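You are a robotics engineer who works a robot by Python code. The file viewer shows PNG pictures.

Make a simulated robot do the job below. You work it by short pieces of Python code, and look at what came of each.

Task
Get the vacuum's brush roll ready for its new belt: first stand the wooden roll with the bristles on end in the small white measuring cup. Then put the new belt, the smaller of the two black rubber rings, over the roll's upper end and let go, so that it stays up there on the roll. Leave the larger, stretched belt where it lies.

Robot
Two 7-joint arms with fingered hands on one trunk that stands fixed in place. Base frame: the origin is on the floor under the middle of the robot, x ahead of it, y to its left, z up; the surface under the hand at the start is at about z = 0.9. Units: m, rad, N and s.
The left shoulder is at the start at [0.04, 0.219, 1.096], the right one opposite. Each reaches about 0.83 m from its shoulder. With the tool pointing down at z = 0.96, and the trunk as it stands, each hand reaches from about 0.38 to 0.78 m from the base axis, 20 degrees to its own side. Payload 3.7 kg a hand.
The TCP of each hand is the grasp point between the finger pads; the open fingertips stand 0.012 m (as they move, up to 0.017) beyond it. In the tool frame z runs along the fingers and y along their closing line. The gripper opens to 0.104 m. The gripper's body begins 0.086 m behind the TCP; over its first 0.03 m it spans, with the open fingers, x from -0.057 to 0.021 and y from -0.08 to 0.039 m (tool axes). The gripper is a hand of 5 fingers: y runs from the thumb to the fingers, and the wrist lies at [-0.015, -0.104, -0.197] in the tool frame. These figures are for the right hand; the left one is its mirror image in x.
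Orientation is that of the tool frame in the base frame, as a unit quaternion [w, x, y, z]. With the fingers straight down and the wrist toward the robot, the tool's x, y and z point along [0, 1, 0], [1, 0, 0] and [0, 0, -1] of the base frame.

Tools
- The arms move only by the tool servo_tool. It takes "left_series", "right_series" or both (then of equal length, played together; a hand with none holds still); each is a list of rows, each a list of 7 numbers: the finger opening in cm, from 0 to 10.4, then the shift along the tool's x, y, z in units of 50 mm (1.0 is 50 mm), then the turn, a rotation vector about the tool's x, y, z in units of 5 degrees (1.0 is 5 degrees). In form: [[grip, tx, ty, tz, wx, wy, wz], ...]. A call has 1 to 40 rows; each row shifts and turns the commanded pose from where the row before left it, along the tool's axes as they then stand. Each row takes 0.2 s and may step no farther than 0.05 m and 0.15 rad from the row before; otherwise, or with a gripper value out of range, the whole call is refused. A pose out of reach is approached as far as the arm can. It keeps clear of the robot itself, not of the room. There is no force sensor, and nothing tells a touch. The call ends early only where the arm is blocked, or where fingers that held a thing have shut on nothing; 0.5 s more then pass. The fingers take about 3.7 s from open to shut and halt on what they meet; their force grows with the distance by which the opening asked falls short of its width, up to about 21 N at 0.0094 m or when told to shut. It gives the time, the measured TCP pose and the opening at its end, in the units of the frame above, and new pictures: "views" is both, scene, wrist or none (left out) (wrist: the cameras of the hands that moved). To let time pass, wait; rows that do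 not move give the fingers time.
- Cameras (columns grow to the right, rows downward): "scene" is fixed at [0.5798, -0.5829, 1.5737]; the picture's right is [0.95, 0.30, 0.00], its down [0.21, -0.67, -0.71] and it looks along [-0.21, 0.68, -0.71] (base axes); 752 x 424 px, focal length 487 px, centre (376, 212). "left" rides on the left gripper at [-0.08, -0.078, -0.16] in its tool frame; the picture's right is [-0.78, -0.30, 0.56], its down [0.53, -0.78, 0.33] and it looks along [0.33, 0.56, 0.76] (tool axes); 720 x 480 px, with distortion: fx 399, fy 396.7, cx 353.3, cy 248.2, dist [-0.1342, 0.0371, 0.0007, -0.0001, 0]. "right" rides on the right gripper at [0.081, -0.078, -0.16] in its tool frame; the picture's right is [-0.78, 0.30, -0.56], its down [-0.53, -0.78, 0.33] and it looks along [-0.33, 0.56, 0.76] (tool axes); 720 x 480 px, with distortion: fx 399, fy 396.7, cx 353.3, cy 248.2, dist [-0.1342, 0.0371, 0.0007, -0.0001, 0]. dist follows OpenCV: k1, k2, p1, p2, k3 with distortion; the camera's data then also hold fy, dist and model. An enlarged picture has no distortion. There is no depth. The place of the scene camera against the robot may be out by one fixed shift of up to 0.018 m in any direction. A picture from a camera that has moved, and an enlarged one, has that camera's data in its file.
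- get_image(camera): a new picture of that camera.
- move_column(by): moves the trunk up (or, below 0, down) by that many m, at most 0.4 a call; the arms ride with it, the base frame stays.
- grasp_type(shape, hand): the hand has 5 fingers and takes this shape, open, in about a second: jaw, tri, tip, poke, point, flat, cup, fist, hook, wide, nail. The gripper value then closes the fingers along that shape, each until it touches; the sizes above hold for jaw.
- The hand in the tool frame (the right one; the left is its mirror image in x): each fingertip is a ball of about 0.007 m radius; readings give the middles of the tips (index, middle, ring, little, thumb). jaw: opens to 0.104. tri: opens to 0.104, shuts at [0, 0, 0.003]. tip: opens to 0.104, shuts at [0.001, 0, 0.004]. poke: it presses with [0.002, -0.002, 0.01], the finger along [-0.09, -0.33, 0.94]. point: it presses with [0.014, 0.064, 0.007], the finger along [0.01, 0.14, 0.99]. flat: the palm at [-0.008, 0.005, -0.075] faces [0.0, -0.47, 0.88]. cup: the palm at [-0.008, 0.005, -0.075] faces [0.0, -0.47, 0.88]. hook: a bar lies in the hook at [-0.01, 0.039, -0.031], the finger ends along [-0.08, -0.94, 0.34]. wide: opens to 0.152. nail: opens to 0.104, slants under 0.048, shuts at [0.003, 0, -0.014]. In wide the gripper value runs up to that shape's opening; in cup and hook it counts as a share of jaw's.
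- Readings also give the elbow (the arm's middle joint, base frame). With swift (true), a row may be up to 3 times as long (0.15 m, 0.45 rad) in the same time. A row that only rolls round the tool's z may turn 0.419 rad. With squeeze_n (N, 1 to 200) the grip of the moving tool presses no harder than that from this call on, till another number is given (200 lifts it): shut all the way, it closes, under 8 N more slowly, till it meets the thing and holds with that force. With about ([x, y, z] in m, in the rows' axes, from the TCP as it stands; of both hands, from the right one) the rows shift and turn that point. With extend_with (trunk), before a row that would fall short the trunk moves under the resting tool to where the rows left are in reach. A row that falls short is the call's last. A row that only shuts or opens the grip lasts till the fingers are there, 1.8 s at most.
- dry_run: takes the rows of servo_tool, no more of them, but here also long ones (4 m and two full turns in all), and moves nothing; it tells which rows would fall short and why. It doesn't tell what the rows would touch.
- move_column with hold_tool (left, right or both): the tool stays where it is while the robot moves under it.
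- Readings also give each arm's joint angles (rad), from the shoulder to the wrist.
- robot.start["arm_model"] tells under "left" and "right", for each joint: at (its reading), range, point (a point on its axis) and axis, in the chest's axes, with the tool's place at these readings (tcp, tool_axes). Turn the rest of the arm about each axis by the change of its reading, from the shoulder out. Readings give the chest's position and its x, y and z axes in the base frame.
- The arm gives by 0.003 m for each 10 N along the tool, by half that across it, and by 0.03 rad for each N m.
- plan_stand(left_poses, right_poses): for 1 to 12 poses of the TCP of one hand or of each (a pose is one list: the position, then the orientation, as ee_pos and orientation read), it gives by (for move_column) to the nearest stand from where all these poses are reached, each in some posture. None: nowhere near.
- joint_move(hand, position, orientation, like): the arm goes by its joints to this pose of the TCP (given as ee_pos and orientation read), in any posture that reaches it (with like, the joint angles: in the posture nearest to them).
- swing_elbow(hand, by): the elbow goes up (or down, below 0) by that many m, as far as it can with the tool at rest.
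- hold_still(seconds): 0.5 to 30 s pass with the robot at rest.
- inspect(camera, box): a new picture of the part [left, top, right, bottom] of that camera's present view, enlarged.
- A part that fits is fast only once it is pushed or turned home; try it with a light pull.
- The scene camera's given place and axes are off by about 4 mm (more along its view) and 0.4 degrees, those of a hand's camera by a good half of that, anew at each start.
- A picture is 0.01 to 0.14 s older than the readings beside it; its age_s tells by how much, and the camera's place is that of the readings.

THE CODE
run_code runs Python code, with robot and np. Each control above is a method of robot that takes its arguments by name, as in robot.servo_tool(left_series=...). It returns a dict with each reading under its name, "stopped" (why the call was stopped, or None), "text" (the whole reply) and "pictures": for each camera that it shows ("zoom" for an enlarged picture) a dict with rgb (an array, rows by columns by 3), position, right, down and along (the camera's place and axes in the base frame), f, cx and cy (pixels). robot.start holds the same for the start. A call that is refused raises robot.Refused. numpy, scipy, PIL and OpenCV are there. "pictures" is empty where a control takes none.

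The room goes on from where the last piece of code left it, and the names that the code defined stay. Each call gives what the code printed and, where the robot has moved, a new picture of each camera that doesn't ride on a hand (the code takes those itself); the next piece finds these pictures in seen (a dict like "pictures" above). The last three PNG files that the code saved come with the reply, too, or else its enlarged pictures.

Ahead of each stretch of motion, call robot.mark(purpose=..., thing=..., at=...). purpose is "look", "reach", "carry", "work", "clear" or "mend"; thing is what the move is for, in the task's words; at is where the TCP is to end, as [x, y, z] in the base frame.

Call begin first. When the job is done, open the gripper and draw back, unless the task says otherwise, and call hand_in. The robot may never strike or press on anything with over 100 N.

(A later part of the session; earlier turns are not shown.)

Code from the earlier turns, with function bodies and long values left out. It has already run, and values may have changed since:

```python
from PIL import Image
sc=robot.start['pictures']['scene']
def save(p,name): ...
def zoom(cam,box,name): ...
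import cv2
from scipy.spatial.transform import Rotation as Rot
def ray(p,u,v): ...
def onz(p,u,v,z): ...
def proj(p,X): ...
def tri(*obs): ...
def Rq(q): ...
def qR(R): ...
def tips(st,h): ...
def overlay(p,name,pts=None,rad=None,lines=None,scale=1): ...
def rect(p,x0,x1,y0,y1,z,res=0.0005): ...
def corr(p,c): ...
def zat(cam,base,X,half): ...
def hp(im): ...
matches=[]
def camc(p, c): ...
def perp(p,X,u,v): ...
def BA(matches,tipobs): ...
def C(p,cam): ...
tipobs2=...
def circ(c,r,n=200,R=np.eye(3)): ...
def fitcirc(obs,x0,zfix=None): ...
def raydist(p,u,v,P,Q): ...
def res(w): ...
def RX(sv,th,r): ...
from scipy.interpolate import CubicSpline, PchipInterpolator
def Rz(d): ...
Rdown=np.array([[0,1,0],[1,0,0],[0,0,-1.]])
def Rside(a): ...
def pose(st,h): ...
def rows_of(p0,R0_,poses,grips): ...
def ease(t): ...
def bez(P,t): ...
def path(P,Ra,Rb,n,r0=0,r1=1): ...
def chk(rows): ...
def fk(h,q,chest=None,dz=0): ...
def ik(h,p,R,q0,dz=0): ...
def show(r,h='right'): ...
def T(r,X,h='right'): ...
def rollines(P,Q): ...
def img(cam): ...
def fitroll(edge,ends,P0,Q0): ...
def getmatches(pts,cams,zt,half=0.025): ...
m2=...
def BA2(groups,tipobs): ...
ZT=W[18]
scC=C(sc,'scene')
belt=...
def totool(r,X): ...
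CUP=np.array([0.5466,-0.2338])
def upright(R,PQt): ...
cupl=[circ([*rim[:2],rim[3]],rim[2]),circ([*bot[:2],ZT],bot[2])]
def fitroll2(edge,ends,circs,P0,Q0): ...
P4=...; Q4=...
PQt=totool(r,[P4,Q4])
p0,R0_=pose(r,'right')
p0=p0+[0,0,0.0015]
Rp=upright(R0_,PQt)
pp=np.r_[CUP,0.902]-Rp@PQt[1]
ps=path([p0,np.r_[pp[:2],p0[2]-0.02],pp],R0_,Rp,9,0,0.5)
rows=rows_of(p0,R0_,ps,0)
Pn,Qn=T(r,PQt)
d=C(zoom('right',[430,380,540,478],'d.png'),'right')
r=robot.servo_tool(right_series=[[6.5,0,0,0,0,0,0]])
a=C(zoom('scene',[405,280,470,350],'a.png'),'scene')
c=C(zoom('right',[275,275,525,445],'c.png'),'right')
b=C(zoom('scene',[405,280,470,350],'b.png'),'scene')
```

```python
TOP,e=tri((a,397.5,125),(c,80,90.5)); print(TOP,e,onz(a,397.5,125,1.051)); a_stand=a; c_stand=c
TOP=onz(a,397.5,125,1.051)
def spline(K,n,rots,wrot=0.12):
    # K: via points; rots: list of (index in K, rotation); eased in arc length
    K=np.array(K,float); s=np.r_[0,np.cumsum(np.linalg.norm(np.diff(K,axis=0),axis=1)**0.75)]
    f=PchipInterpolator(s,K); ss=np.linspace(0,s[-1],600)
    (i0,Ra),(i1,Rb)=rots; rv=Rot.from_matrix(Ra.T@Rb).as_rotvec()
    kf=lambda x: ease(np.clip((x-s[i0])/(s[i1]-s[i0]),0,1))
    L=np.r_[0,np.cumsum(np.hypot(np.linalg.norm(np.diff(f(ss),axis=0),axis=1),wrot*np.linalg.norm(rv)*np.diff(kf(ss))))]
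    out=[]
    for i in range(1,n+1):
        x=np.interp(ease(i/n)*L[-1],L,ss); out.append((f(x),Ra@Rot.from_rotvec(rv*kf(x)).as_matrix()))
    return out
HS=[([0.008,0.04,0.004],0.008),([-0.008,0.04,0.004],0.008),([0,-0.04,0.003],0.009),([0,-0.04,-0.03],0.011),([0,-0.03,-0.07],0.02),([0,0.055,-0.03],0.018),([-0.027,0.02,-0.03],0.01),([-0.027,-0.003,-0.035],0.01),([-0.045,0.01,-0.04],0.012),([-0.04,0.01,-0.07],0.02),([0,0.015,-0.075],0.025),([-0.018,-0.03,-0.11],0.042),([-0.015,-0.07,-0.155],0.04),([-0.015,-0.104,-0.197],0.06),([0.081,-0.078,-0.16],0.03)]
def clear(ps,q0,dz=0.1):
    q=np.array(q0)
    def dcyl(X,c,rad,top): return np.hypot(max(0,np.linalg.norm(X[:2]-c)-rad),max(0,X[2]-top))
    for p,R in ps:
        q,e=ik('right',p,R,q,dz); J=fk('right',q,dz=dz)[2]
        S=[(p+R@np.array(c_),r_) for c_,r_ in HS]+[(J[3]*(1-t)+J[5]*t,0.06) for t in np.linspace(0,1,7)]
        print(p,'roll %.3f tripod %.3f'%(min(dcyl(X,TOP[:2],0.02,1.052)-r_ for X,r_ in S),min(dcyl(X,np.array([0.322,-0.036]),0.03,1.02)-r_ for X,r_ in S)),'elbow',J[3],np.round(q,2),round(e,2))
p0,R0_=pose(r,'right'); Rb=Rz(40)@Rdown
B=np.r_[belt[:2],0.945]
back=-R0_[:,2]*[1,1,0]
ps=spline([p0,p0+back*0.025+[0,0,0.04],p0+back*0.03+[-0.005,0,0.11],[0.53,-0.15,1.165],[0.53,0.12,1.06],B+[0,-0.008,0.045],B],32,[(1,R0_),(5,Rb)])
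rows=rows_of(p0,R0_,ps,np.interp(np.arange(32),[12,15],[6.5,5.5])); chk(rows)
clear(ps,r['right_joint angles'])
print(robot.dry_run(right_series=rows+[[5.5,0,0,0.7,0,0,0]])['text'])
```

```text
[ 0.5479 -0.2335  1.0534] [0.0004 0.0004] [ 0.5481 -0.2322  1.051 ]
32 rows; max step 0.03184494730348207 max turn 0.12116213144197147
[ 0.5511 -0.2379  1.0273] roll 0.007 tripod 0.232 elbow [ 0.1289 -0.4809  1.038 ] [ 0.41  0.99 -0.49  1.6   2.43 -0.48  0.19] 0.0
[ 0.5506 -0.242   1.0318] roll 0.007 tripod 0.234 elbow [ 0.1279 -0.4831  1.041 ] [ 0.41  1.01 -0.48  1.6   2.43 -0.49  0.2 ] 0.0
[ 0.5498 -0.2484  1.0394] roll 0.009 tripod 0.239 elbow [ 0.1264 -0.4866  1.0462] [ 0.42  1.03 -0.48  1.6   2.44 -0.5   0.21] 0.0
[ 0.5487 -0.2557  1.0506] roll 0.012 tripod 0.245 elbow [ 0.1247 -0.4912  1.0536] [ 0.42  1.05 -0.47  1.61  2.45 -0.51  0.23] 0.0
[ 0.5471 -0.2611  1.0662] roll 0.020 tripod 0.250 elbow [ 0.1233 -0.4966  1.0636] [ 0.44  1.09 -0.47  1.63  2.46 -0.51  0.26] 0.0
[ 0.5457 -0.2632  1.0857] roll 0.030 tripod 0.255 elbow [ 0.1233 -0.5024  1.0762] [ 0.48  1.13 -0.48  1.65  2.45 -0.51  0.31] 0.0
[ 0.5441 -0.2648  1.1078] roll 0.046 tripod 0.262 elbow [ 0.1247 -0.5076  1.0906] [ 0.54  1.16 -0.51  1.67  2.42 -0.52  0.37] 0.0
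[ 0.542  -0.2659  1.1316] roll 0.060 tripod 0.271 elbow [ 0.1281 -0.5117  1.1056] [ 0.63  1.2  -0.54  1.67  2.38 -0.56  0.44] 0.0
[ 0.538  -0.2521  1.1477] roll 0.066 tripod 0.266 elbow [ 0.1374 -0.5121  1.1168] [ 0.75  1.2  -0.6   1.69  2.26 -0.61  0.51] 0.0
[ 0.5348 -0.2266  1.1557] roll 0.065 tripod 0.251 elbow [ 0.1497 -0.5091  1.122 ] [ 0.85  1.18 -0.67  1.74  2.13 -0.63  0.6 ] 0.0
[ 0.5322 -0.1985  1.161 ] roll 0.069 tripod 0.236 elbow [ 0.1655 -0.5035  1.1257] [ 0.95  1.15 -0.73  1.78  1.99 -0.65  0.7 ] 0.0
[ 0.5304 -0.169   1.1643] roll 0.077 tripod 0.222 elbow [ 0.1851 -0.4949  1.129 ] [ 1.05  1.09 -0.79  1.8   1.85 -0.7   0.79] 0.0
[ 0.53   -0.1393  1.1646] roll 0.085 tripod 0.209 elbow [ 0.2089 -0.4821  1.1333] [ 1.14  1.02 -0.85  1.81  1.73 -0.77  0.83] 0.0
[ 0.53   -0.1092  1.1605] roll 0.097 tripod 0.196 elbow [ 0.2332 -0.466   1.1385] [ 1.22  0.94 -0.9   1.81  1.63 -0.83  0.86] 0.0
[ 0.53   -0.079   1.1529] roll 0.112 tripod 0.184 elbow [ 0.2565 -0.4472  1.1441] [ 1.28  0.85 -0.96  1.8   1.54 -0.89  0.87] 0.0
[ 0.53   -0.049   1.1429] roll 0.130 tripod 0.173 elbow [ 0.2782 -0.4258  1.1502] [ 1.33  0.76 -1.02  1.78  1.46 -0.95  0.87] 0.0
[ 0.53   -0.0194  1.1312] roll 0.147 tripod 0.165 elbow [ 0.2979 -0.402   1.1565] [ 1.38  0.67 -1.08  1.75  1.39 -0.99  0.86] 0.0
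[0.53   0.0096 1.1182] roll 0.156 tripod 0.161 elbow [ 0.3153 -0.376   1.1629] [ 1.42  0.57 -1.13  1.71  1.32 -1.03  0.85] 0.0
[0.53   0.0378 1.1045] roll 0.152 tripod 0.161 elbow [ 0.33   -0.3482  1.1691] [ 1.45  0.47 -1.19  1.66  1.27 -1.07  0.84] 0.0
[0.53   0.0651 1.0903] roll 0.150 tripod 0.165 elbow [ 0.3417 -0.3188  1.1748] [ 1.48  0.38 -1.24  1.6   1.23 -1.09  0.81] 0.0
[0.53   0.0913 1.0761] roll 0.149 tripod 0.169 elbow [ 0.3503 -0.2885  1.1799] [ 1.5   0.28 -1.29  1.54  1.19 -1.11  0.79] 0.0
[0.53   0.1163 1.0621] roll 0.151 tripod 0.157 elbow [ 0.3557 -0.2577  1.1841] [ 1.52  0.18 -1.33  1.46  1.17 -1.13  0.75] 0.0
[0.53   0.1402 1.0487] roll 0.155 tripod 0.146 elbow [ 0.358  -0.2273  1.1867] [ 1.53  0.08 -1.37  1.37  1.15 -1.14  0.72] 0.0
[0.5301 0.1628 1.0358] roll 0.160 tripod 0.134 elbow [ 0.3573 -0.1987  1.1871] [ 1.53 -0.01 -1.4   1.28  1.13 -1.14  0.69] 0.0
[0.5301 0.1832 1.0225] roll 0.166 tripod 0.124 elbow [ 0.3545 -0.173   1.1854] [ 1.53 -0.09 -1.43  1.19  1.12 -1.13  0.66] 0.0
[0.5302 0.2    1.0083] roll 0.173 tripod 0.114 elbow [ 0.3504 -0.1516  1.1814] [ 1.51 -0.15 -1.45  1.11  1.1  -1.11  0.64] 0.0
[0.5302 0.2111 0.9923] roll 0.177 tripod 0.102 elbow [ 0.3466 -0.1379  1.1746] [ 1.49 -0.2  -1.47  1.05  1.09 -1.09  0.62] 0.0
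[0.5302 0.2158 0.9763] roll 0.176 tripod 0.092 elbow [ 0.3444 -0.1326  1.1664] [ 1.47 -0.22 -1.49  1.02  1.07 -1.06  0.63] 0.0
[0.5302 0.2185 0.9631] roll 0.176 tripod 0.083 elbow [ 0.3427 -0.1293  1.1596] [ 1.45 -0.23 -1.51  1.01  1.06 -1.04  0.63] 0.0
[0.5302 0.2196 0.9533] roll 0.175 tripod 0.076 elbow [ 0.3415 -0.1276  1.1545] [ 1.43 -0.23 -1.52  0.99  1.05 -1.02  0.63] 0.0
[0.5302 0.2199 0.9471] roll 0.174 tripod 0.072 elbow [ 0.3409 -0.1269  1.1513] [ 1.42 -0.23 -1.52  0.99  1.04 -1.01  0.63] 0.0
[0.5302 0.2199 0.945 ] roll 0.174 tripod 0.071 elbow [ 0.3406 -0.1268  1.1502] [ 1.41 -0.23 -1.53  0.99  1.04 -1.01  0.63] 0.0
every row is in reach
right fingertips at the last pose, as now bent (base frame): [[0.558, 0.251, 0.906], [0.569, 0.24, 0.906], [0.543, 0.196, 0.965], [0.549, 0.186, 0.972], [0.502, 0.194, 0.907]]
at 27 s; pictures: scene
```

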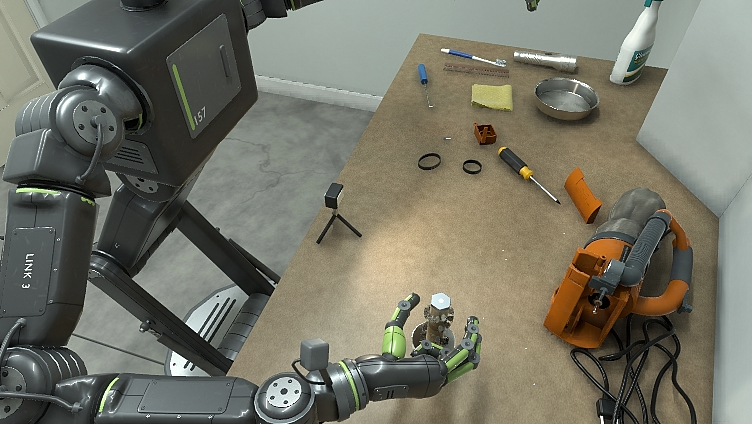

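```python
robot.mark(purpose='clear',thing='wooden roll with the bristles',at=[*map(float,ps[15][0])])
r=robot.servo_tool(right_series=rows[:16]); show(r); print(ps[15][0])
clear(ps[16:]+[(B-[0,0,0.035],Rb)],r['right_joint angles'])
print(robot.dry_run(right_series=rows[16:]+[[5.5,0,0,0.7,0,0,0]])['text'])
a=C(zoom('scene',[395,280,475,382],'a.png'),'scene'); overlay(a,'a.png',lines=rollines(TOP,TOP-[0,0,0.149])+cupl)
```

```text
t 30.4 stopped None
  ee_pos [0.5294, -0.0478, 1.1419]
  orientation [-0.237, 0.543, 0.761, 0.263]
  gripper_width 0.0553
  fingertips [[0.0085, 0.0352, 0.0047], [-0.0094, 0.0348, 0.004], [-0.0244, -0.007, -0.0543], [-0.0371, -0.0093, -0.0622], [-0.0001, -0.0355, 0.0029]]
  joint angles [1.363, 0.777, -1.054, 1.794, 1.463, -0.927, 0.892]
  elbow [0.2769, -0.4301, 1.1583]
  chest [0.004, 0.0011, 1.1963] left [0.5176, 0.1772, 1.2711]
[ 0.53   -0.049   1.1429]
[ 0.53   -0.0194  1.1312] roll 0.147 tripod 0.165 elbow [ 0.2971 -0.4043  1.1624] [ 1.4   0.68 -1.11  1.75  1.4  -0.97  0.87] 0.0
[0.53   0.0096 1.1182] roll 0.157 tripod 0.161 elbow [ 0.3147 -0.3782  1.1688] [ 1.44  0.58 -1.17  1.71  1.34 -1.01  0.86] 0.0
[0.53   0.0378 1.1045] roll 0.154 tripod 0.161 elbow [ 0.3296 -0.3501  1.175 ] [ 1.47  0.48 -1.22  1.66  1.29 -1.04  0.84] 0.0
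[0.53   0.0651 1.0903] roll 0.153 tripod 0.165 elbow [ 0.3415 -0.3206  1.1806] [ 1.5   0.38 -1.27  1.6   1.24 -1.07  0.82] 0.0
[0.53   0.0913 1.0761] roll 0.152 tripod 0.172 elbow [ 0.3502 -0.29    1.1855] [ 1.52  0.28 -1.32  1.54  1.21 -1.09  0.8 ] 0.0
[0.53   0.1163 1.0621] roll 0.154 tripod 0.159 elbow [ 0.3557 -0.2589  1.1895] [ 1.54  0.18 -1.36  1.46  1.18 -1.11  0.76] 0.0
[0.53   0.1402 1.0487] roll 0.157 tripod 0.149 elbow [ 0.3581 -0.2282  1.1919] [ 1.55  0.09 -1.4   1.37  1.17 -1.12  0.73] 0.0
[0.5301 0.1628 1.0358] roll 0.163 tripod 0.137 elbow [ 0.3575 -0.1994  1.1919] [ 1.55 -0.   -1.43  1.28  1.15 -1.12  0.7 ] 0.0
[0.5301 0.1832 1.0225] roll 0.168 tripod 0.127 elbow [ 0.3547 -0.1735  1.1899] [ 1.54 -0.08 -1.45  1.19  1.14 -1.11  0.67] 0.0
[0.5302 0.2    1.0083] roll 0.175 tripod 0.117 elbow [ 0.3506 -0.152   1.1855] [ 1.53 -0.15 -1.48  1.11  1.13 -1.1   0.64] 0.0
[0.5302 0.2111 0.9923] roll 0.178 tripod 0.106 elbow [ 0.347  -0.1383  1.1785] [ 1.51 -0.2  -1.5   1.05  1.11 -1.07  0.63] 0.0
[0.5302 0.2158 0.9763] roll 0.178 tripod 0.095 elbow [ 0.3449 -0.1328  1.1702] [ 1.48 -0.22 -1.51  1.02  1.09 -1.05  0.63] 0.0
[0.5302 0.2185 0.9631] roll 0.177 tripod 0.086 elbow [ 0.3432 -0.1295  1.1633] [ 1.46 -0.23 -1.53  1.01  1.08 -1.02  0.64] 0.0
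[0.5302 0.2196 0.9533] roll 0.176 tripod 0.079 elbow [ 0.3421 -0.1277  1.1582] [ 1.44 -0.23 -1.54  0.99  1.07 -1.01  0.64] 0.0
[0.5302 0.2199 0.9471] roll 0.176 tripod 0.075 elbow [ 0.3414 -0.1271  1.1549] [ 1.43 -0.23 -1.55  0.99  1.06 -1.    0.64] 0.0
[0.5302 0.2199 0.945 ] roll 0.175 tripod 0.073 elbow [ 0.3412 -0.1269  1.1538] [ 1.43 -0.23 -1.55  0.99  1.06 -0.99  0.64] 0.0
[0.5302 0.2199 0.91  ] roll 0.173 tripod 0.049 elbow [ 0.337  -0.1238  1.1355] [ 1.37 -0.24 -1.58  0.95  1.02 -0.94  0.64] 0.0
every row is in reach
right fingertips at the last pose, as now bent (base frame): [[0.554, 0.249, 0.906], [0.565, 0.236, 0.906], [0.543, 0.196, 0.965], [0.549, 0.186, 0.972], [0.506, 0.198, 0.907]]
a.png (424, 752, 3) {'f': 2025.6, 'cx': 130.7, 'cy': -282.7} None
at 30 s; pictures: scene, a.png
```

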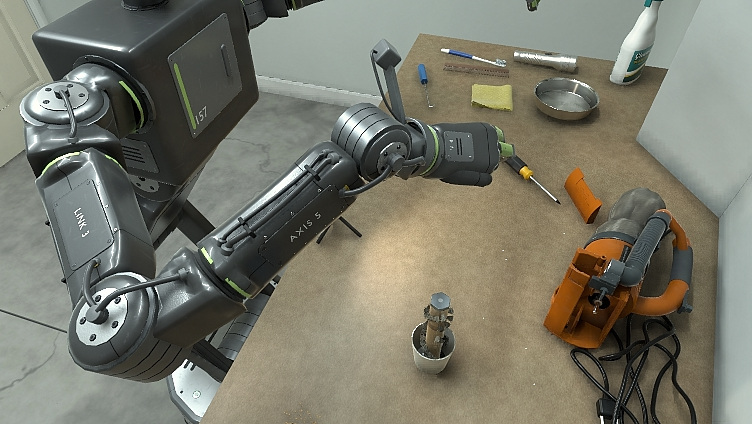

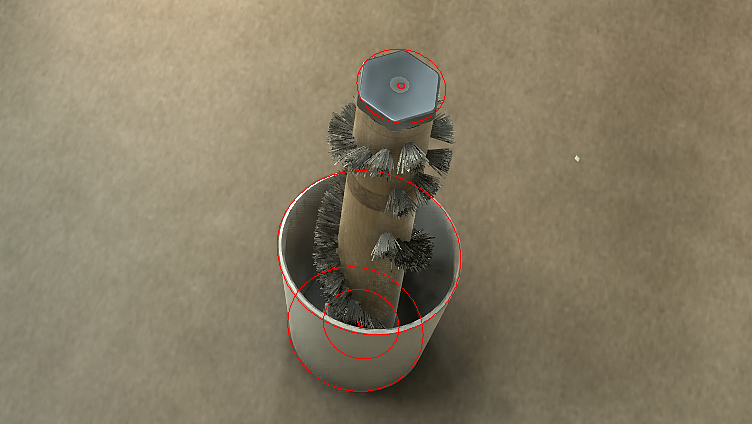

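```python
robot.mark(purpose='reach',thing='new belt (smaller black rubber ring)',at=[float(belt[0]),float(belt[1]),0.912])
r=robot.servo_tool(right_series=rows[16:]); show(r); print(B,fk('right',r['right_joint angles'],r)[0])
bel=[circ([*belt[:2],belt[3]],belt[2]),circ([*belt[:2],ZT],belt[2])]
b=img('right'); overlay(b,'b.png',tips(r,'right')[[0,1,4]],0.007,lines=bel)
c=C(zat('right',b,np.r_[belt[:2],0.915],0.045),'right'); overlay(c,'c.png',tips(r,'right')[[0,1,4]],0.007,lines=bel)
a=C(zat('scene',scC,np.r_[belt[:2],0.925],0.065),'scene'); overlay(a,'a.png',tips(r,'right')[[0,1,4]],0.007,lines=bel)
```

```text
t 34.6 stopped None
  ee_pos [0.5325, 0.22, 0.9446]
  orientation [0.001, 0.425, 0.905, -0.001]
  gripper_width 0.0551
  fingertips [[0.0087, 0.0349, 0.0045], [-0.008, 0.0345, 0.0032], [-0.0244, -0.007, -0.0543], [-0.0371, -0.0093, -0.0622], [-0.0001, -0.0355, 0.0029]]
  joint angles [1.456, -0.222, -1.587, 1.007, 1.084, -0.979, 0.668]
  elbow [0.342, -0.13, 1.1622]
  chest [0.0043, 0.0011, 1.1962] left [0.5175, 0.1777, 1.2711]
[0.5302 0.2199 0.945 ] [0.5326 0.2185 0.9462]
at 35 s; pictures: scene, b.png, c.png, a.png
```

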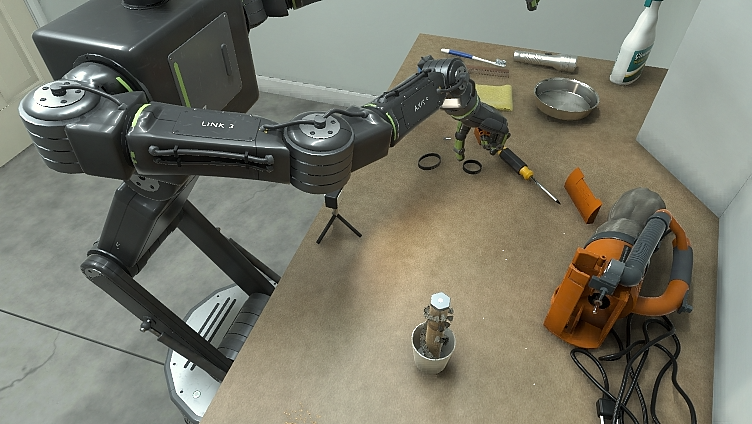

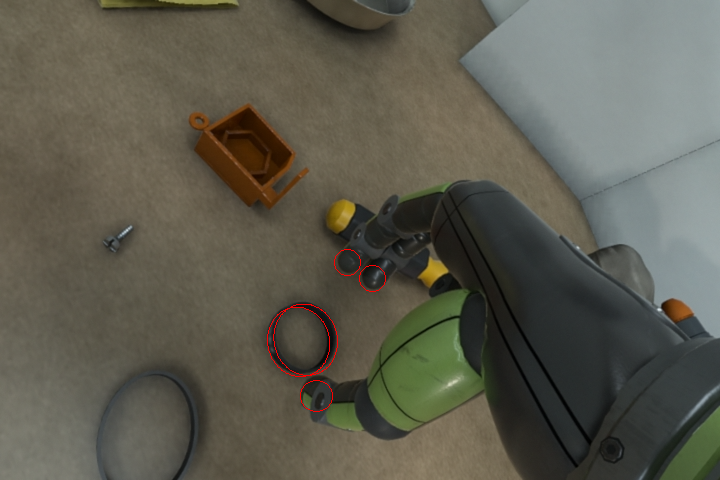

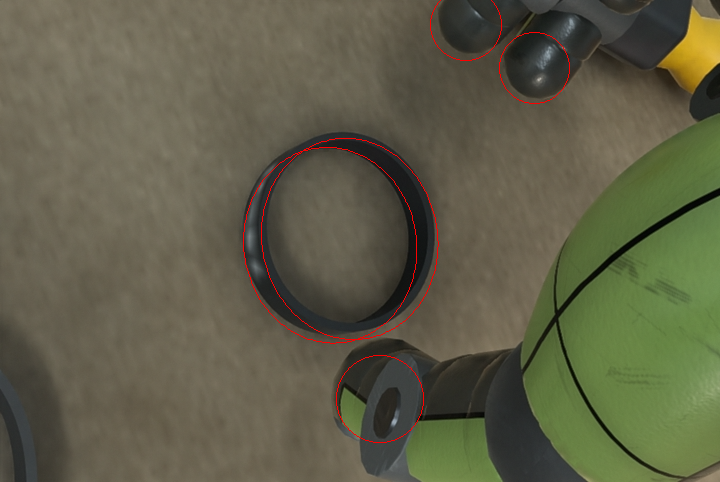

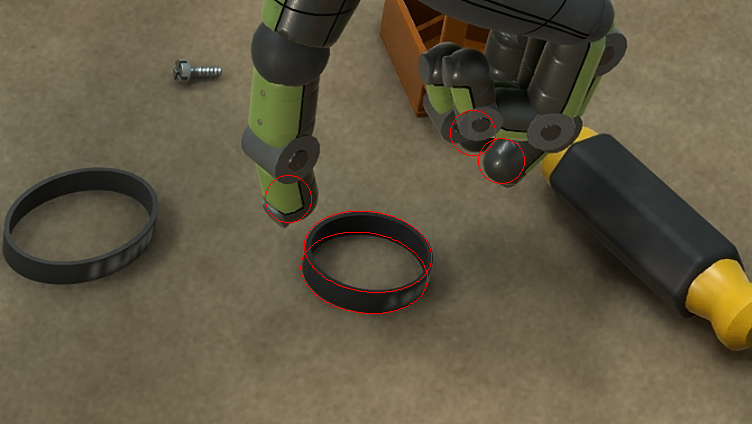

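```python
m3=getmatches([(0.48,0.28),(0.44,0.38),(0.50,0.42),(0.62,0.37),(0.68,0.42),(0.40,0.32),(0.60,0.44),(0.72,0.36)],['right','scene','left'],ZT,0.02)
c_raw=zat('right',b,np.r_[belt[:2],0.915],0.045); a_raw=zat('scene',scC,np.r_[belt[:2],0.925],0.065)
W3=BA2([matches,m2,m3],tipobs2)
print('cam in tool',totool(r,c_raw['position']))
W=W3.copy(); ZT=W[18]; scC=C(sc,'scene')
cc=corr(C(c_raw,'right'),W[19+24+6:19+36]); aa_=C(a_raw,'scene')
bt,e=fitcirc([(cc,[(259,232),(343,131.5),(435,232),(350,332)]),(aa_,[(306,246),(362,211),(433,256),(375,292)])],[0.54,0.23,0.02,0.91]); print(bt,e)
print(fitcirc([(cc,[(259,232),(343,131.5),(435,232),(350,332)])],[0.54,0.23,0.02,0.91],ZT+0.0087))
print(fitcirc([(cc,[(243,236),(255,287),(251,195)])],[0.54,0.23,0.02,0.91],ZT), fitcirc([(cc,[(408,240),(330,148),(385,178),(385,308)])],[0.54,0.23,0.02,0.91],ZT))
overlay(cc,'c.png',lines=[circ([*bt[:2],bt[3]],bt[2]),circ([*bt[:2],ZT],bt[2])])
```

```text
(0.48, 0.28) scene 0.17 [ 0.0001 -0.0008  0.    ]
(0.48, 0.28) left 0.52 [ 0.001 -0.001  0.   ]
(0.44, 0.38) scene 0.83 [-0.0003 -0.0008  0.    ]
(0.5, 0.42) scene 0.21 [-0.0012  0.0018  0.    ]
(0.5, 0.42) left 0.95 [ 0.001  -0.0011  0.    ]
(0.62, 0.37) scene 0.98 [ 0.0003 -0.0009  0.    ]
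(0.62, 0.37) left 0.99 [ 0.0013 -0.0012  0.    ]
(0.68, 0.42) scene 0.97 [ 0.0002 -0.001   0.    ]
(0.68, 0.42) left 0.39 [ 0.0013 -0.0019  0.    ]
(0.6, 0.44) scene 0.98 [ 0.0001 -0.0009  0.    ]
(0.72, 0.36) scene 0.97 [ 0.0005 -0.001   0.    ]
(0.72, 0.36) left 0.98 [ 0.0015 -0.0013  0.    ]
chi2 24.153110559726827 95
[[-0.0078  0.0097 -0.0066 -0.0091  0.0007 -0.0017]
 [ 0.0001  0.0021 -0.0059  0.0004  0.0035  0.0019]
 [ 0.0001 -0.0014 -0.0009 -0.0014  0.0001 -0.0036]] table 0.9004199332658434 0.0009581010878048488
[[ 0.0003  0.      0.0001  0.0002 -0.0007 -0.0007]
 [ 0.0004  0.0002  0.0004  0.0003 -0.0004  0.0008]
 [-0.0002 -0.0004  0.0002 -0.0009  0.0002 -0.0005]
 [-0.0002  0.0005 -0.0008  0.0003  0.001  -0.    ]
 [-0.0002  0.0001  0.      0.0002  0.0005  0.0004]
 [-0.     -0.0003  0.0002 -0.0004 -0.0002 -0.0003]]
cam in tool [[ 0.0805 -0.0773 -0.1608]]
[0.5307 0.2209 0.0198 0.9088] 0.00018417932454505015
(array([0.5304, 0.2209, 0.0198, 0.91  ]), np.float64(2.9185723867012486e-05))
(array([0.5312, 0.2201, 0.0204, 0.91  ]), np.float64(1.0432538710344885e-07)) (array([0.5297, 0.2206, 0.0189, 0.91  ]), np.float64(6.422098145834887e-05))
at 35 s; pictures: c.png
```

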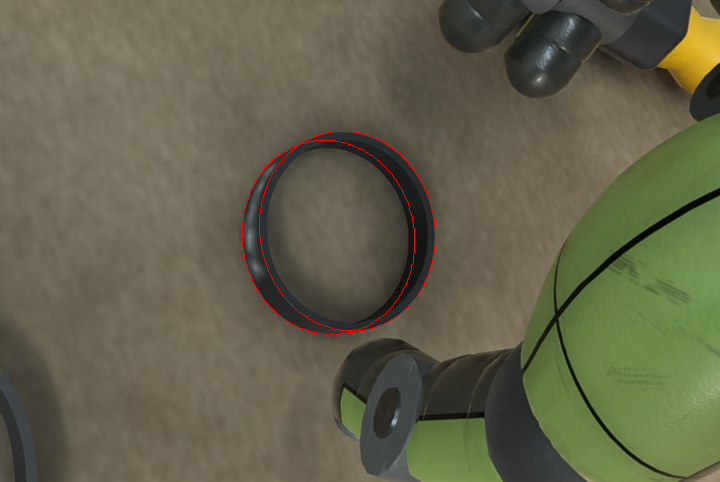

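```python
CAMT=np.array([0.0808,-0.078,-0.16])
p0,R0_=pose(r,'right'); pc=c_raw['position']-R0_@CAMT+W[49:52]; print(p0,pc); p0=0.35*p0+0.65*pc
pb=np.array([0.5305,0.2209,ZT+0.0118])-Rb[:,1]*0.0008
rows=rows_of(p0,R0_,path([p0,np.r_[pb[:2],0.925],pb],R0_,R0_,6),5.5)
r=robot.servo_tool(right_series=rows); show(r); print(pb,fk('right',r['right_joint angles'],r)[0])
bel=[circ([*bt[:2],bt[3]],bt[2]),circ([*bt[:2],ZT],bt[2])]
b=img('right')
c_raw=zat('right',b,np.r_[bt[:2],0.908],0.04); c=C(c_raw,'right'); overlay(c,'c.png',lines=bel); print(c_raw['position']-R0_@CAMT)
a=C(zat('scene',scC,np.r_[bt[:2],0.91],0.04),'scene'); overlay(a,'a.png',lines=bel)
```

```text
[0.5325 0.22   0.9446] [0.5332 0.2199 0.9456]
t 36.1 stopped None
  ee_pos [0.5292, 0.221, 0.9115]
  orientation [0.001, 0.425, 0.905, -0.001]
  gripper_width 0.0551
  fingertips [[0.0087, 0.0349, 0.0045], [-0.008, 0.0345, 0.0032], [-0.0244, -0.007, -0.0543], [-0.0371, -0.0093, -0.0622], [-0.0001, -0.0355, 0.0029]]
  joint angles [1.393, -0.232, -1.616, 0.988, 1.031, -0.934, 0.688]
  elbow [0.3392, -0.126, 1.1405]
  chest [0.0042, 0.0012, 1.1962] left [0.5179, 0.1779, 1.2708]
[0.5299 0.2204 0.9122] [0.5284 0.2207 0.9126]
[0.5289 0.2206 0.9129]
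at 36 s; pictures: scene, c.png, a.png
```

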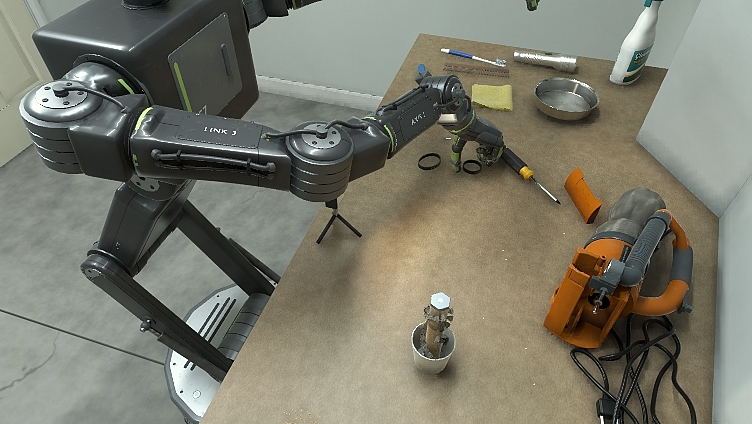

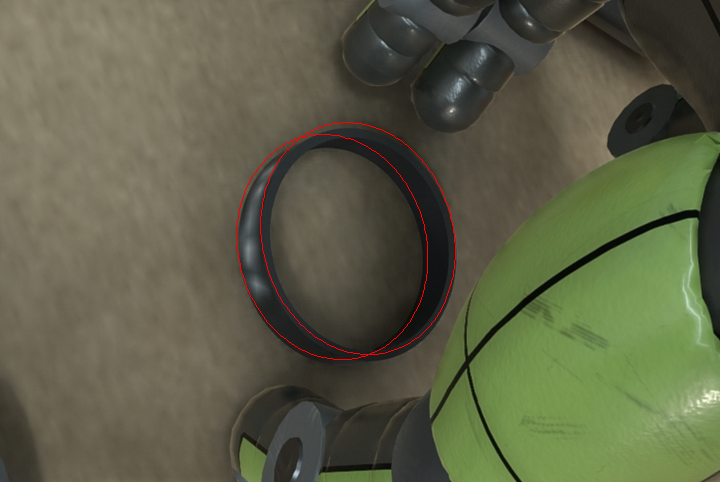

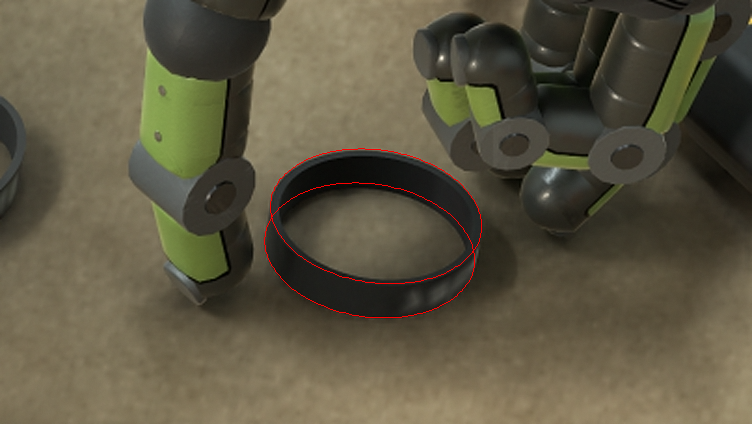

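```python
r=robot.servo_tool(right_series=[[3.2,0,0,0,0,0,0]],squeeze_n=4); show(r)
c_raw=zat('right',b,np.r_[bt[:2],0.908],0.04); c=C(c_raw,'right'); overlay(c,'c.png',lines=bel); print(c_raw['position']-R0_@CAMT)
a=C(zat('scene',scC,np.r_[bt[:2],0.91],0.04),'scene'); overlay(a,'a.png',lines=bel); b_pick=b
```

```text
t 37.0 stopped None
  ee_pos [0.5299, 0.2207, 0.9116]
  orientation [0.001, 0.425, 0.905, -0.001]
  gripper_width 0.0413
  fingertips [[0.0076, 0.0269, 0.0042], [-0.0085, 0.0268, 0.0028], [-0.0251, -0.0072, -0.0597], [-0.0359, -0.0077, -0.0656], [0.0002, -0.0249, 0.0027]]
  joint angles [1.393, -0.232, -1.616, 0.988, 1.033, -0.935, 0.686]
  elbow [0.3392, -0.126, 1.1405]
  chest [0.0041, 0.0011, 1.1962] left [0.5179, 0.1778, 1.2708]
[0.5292 0.2204 0.9127]
at 37 s; pictures: scene, c.png, a.png
```

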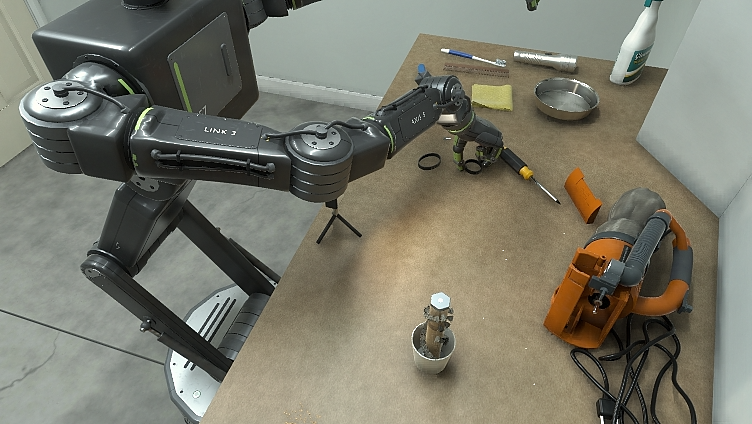

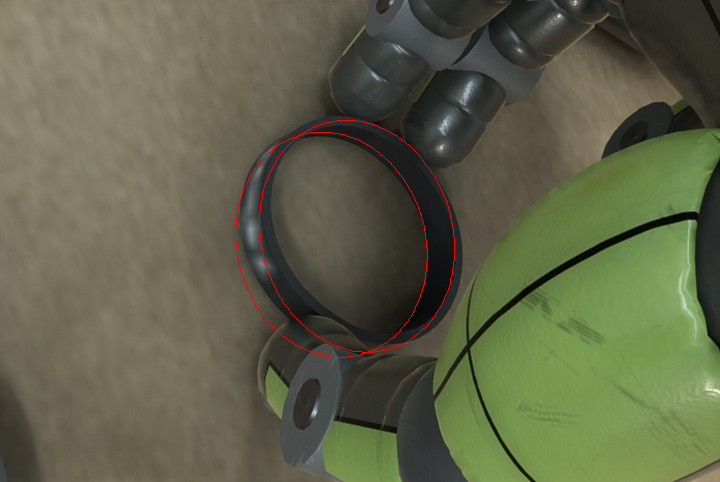

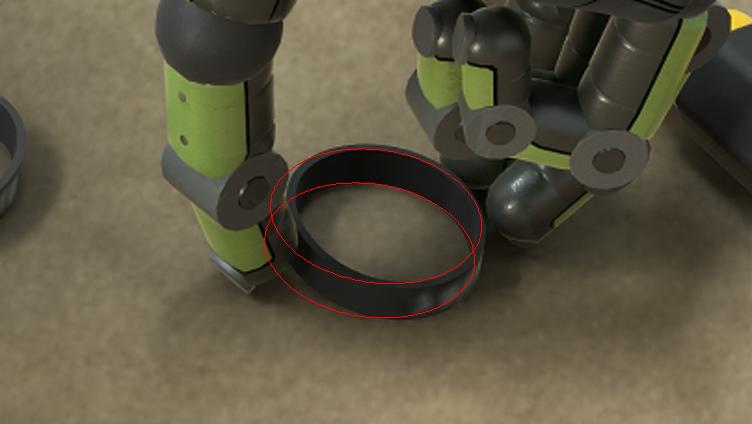

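```python
c_raw=zat('right',b,np.r_[bt[:2],0.908],0.028); c=C(c_raw,'right'); save(c,'c.png')
a=C(zat('scene',scC,np.r_[bt[:2],0.91],0.04),'scene'); overlay(a,'a.png',lines=bel)
def topview(ps_,X,z,name,half=0.035,circles=()):
    ims=[]
    for p in ps_:
        im,_=rect(p,X[0]-half,X[0]+half,X[1]-half,X[1]+half,z,half/300); im=np.ascontiguousarray(im[:600,:600])
        im=(255*(im/255.)**0.65).astype(np.uint8)
        for (cx,cy,rr) in circles: cv2.circle(im,(int(round((cx-X[0])/half*300+300)),int(round((cy-X[1])/half*300+300))),int(round(rr/half*300)),(255,0,0),1)
        ims.append(im[::-1])
    Image.fromarray(np.hstack(ims)).save(name)
topview([c,a],bt,bt[3],'t.png',0.03,[(bt[0],bt[1],0.018),(bt[0],bt[1],0.0135)])
```

```text
at 37 s; pictures: c.png, a.png, t.png
```

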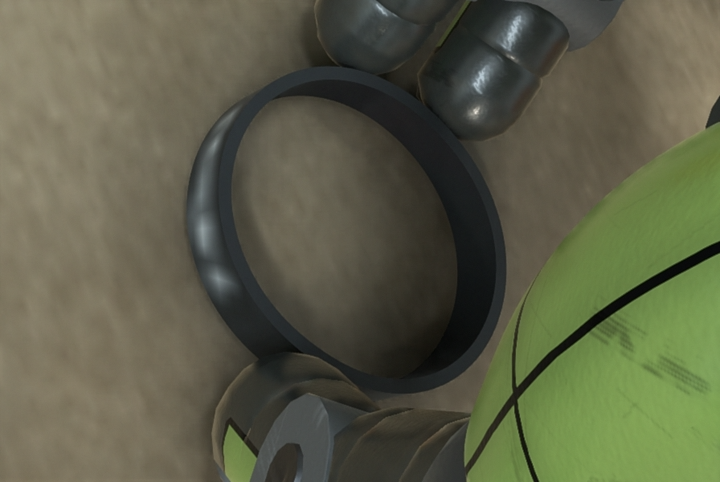

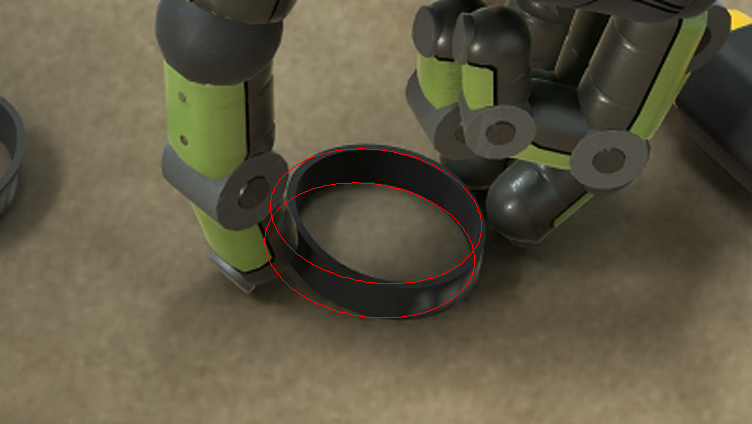

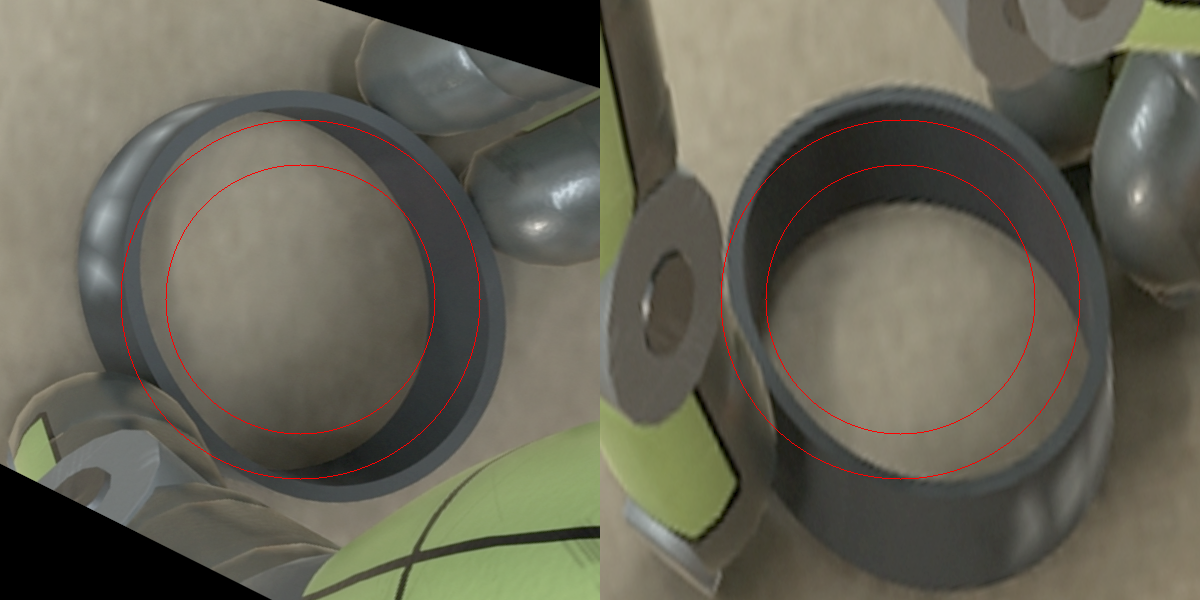

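```python
hx=np.array([onz(a_stand,u,v,1.051)-TOP for u,v in [(405,75),(457,108),(449,158),(389,179),(338,146),(345,95)]]); print(np.degrees(np.arctan2(hx[:,1],hx[:,0])),np.linalg.norm(hx,axis=1))
BOX=[285,275,405,375]
c_pick=zoom('right',BOX,'a.png')
robot.mark(purpose='carry',thing="new belt, over the roll's upper end",at=[float(TOP[0]),float(TOP[1]),1.049])
r=robot.servo_tool(right_series=[[3.2,0,0,-k/50,0,0,0] for k in(3,6,8,9,9)]); show(r)
c=C(zoom('right',BOX,'c.png'),'right')
a=C(zat('scene',scC,np.r_[bt[:2],0.94],0.045),'scene'); overlay(a,'b.png',lines=bel)
```

```text
[  95.297    35.9736  -21.691   -85.0425 -140.261   161.715 ] [0.013  0.0137 0.0129 0.0136 0.0139 0.0129]
a.png (482, 720, 3) {'f': 1872.1, 'cx': 399.7, 'cy': -126.7} None
t 38.6 stopped None
  ee_pos [0.5303, 0.2205, 0.9473]
  orientation [0.001, 0.425, 0.905, -0.001]
  gripper_width 0.0296
  fingertips [[0.0078, 0.0211, 0.0039], [-0.0087, 0.0211, 0.0043], [-0.0253, -0.0068, -0.0586], [-0.0358, -0.0085, -0.0651], [0.0005, -0.0207, 0.0021]]
  joint angles [1.449, -0.223, -1.567, 1.018, 1.065, -0.995, 0.672]
  elbow [0.3437, -0.1307, 1.1605]
  chest [0.0042, 0.0011, 1.1962] left [0.5179, 0.1778, 1.2708]
c.png (482, 720, 3) {'f': 1872.1, 'cx': 399.7, 'cy': -126.7} None
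at 39 s; pictures: scene, a.png, c.png, b.png
```

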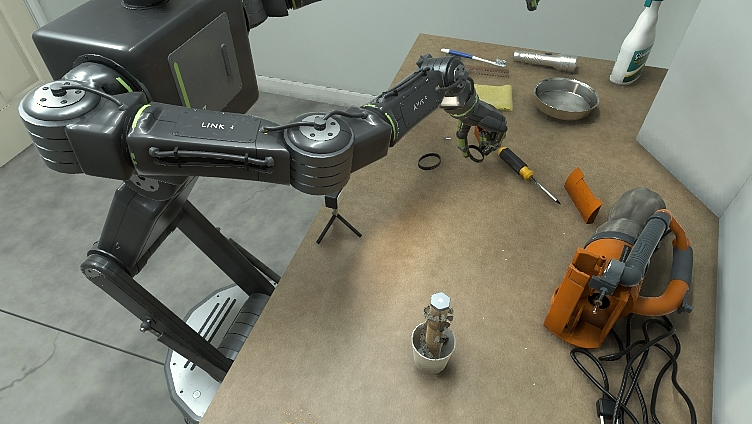

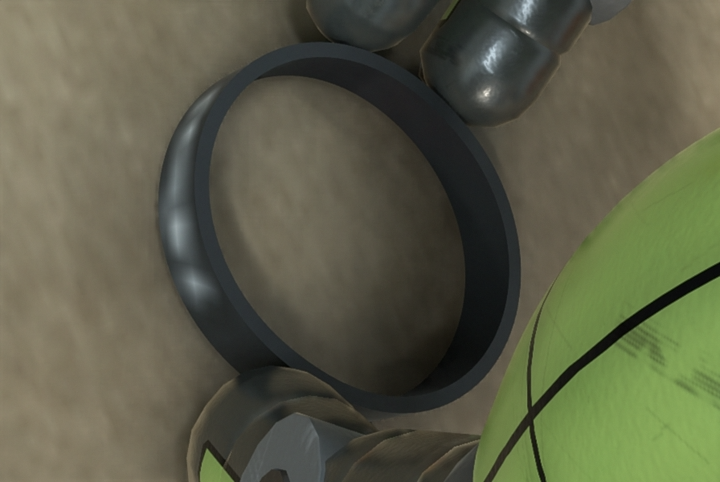

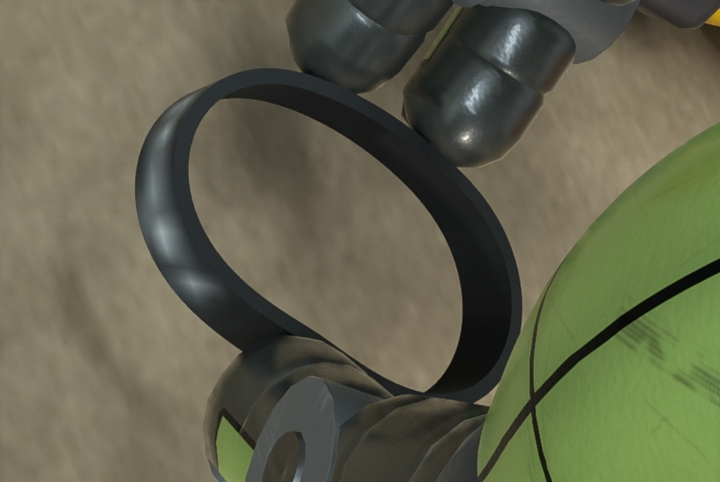

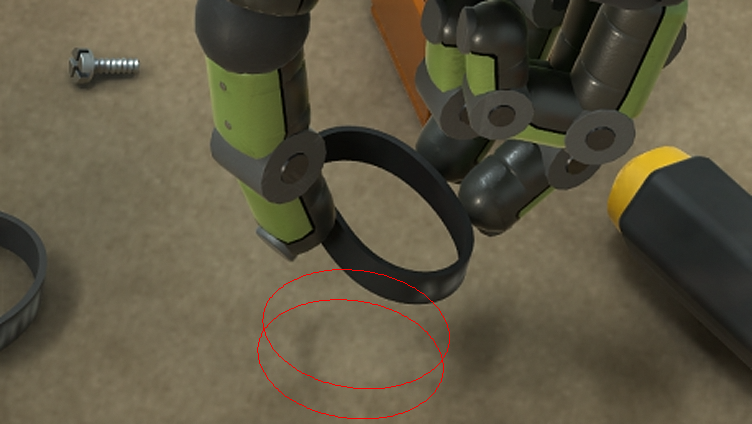

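```python
r=robot.servo_tool(right_series=[[3.6,0,0,-0.06,0,0,0],[3.6,0,0,-0.06,0,0,0]]); show(r)
c=C(zoom('right',BOX,'c.png'),'right')
a=C(zat('scene',scC,np.r_[bt[:2],0.945],0.045),'scene'); save(a,'b.png')
p0,R0_=pose(r,'right')
topview([c,a],p0,p0[2]-0.004,'t.png',0.03,[(p0[0],p0[1],0.018),(p0[0],p0[1],0.0135)])
```

```text
t 39.4 stopped None
  ee_pos [0.5297, 0.2208, 0.9527]
  orientation [0.001, 0.425, 0.905, -0.001]
  gripper_width 0.037
  fingertips [[0.0083, 0.0246, 0.0041], [-0.0086, 0.025, 0.0041], [-0.0247, -0.0072, -0.0553], [-0.0349, -0.0076, -0.0631], [-0.0006, -0.0263, 0.0026]]
  joint angles [1.456, -0.218, -1.56, 1.028, 1.07, -1.007, 0.672]
  elbow [0.3416, -0.1311, 1.1627]
  chest [0.0042, 0.0011, 1.1962] left [0.5179, 0.1778, 1.2708]
c.png (482, 720, 3) {'f': 1872.1, 'cx': 399.7, 'cy': -126.7} None
at 39 s; pictures: scene, c.png, b.png, t.png
```

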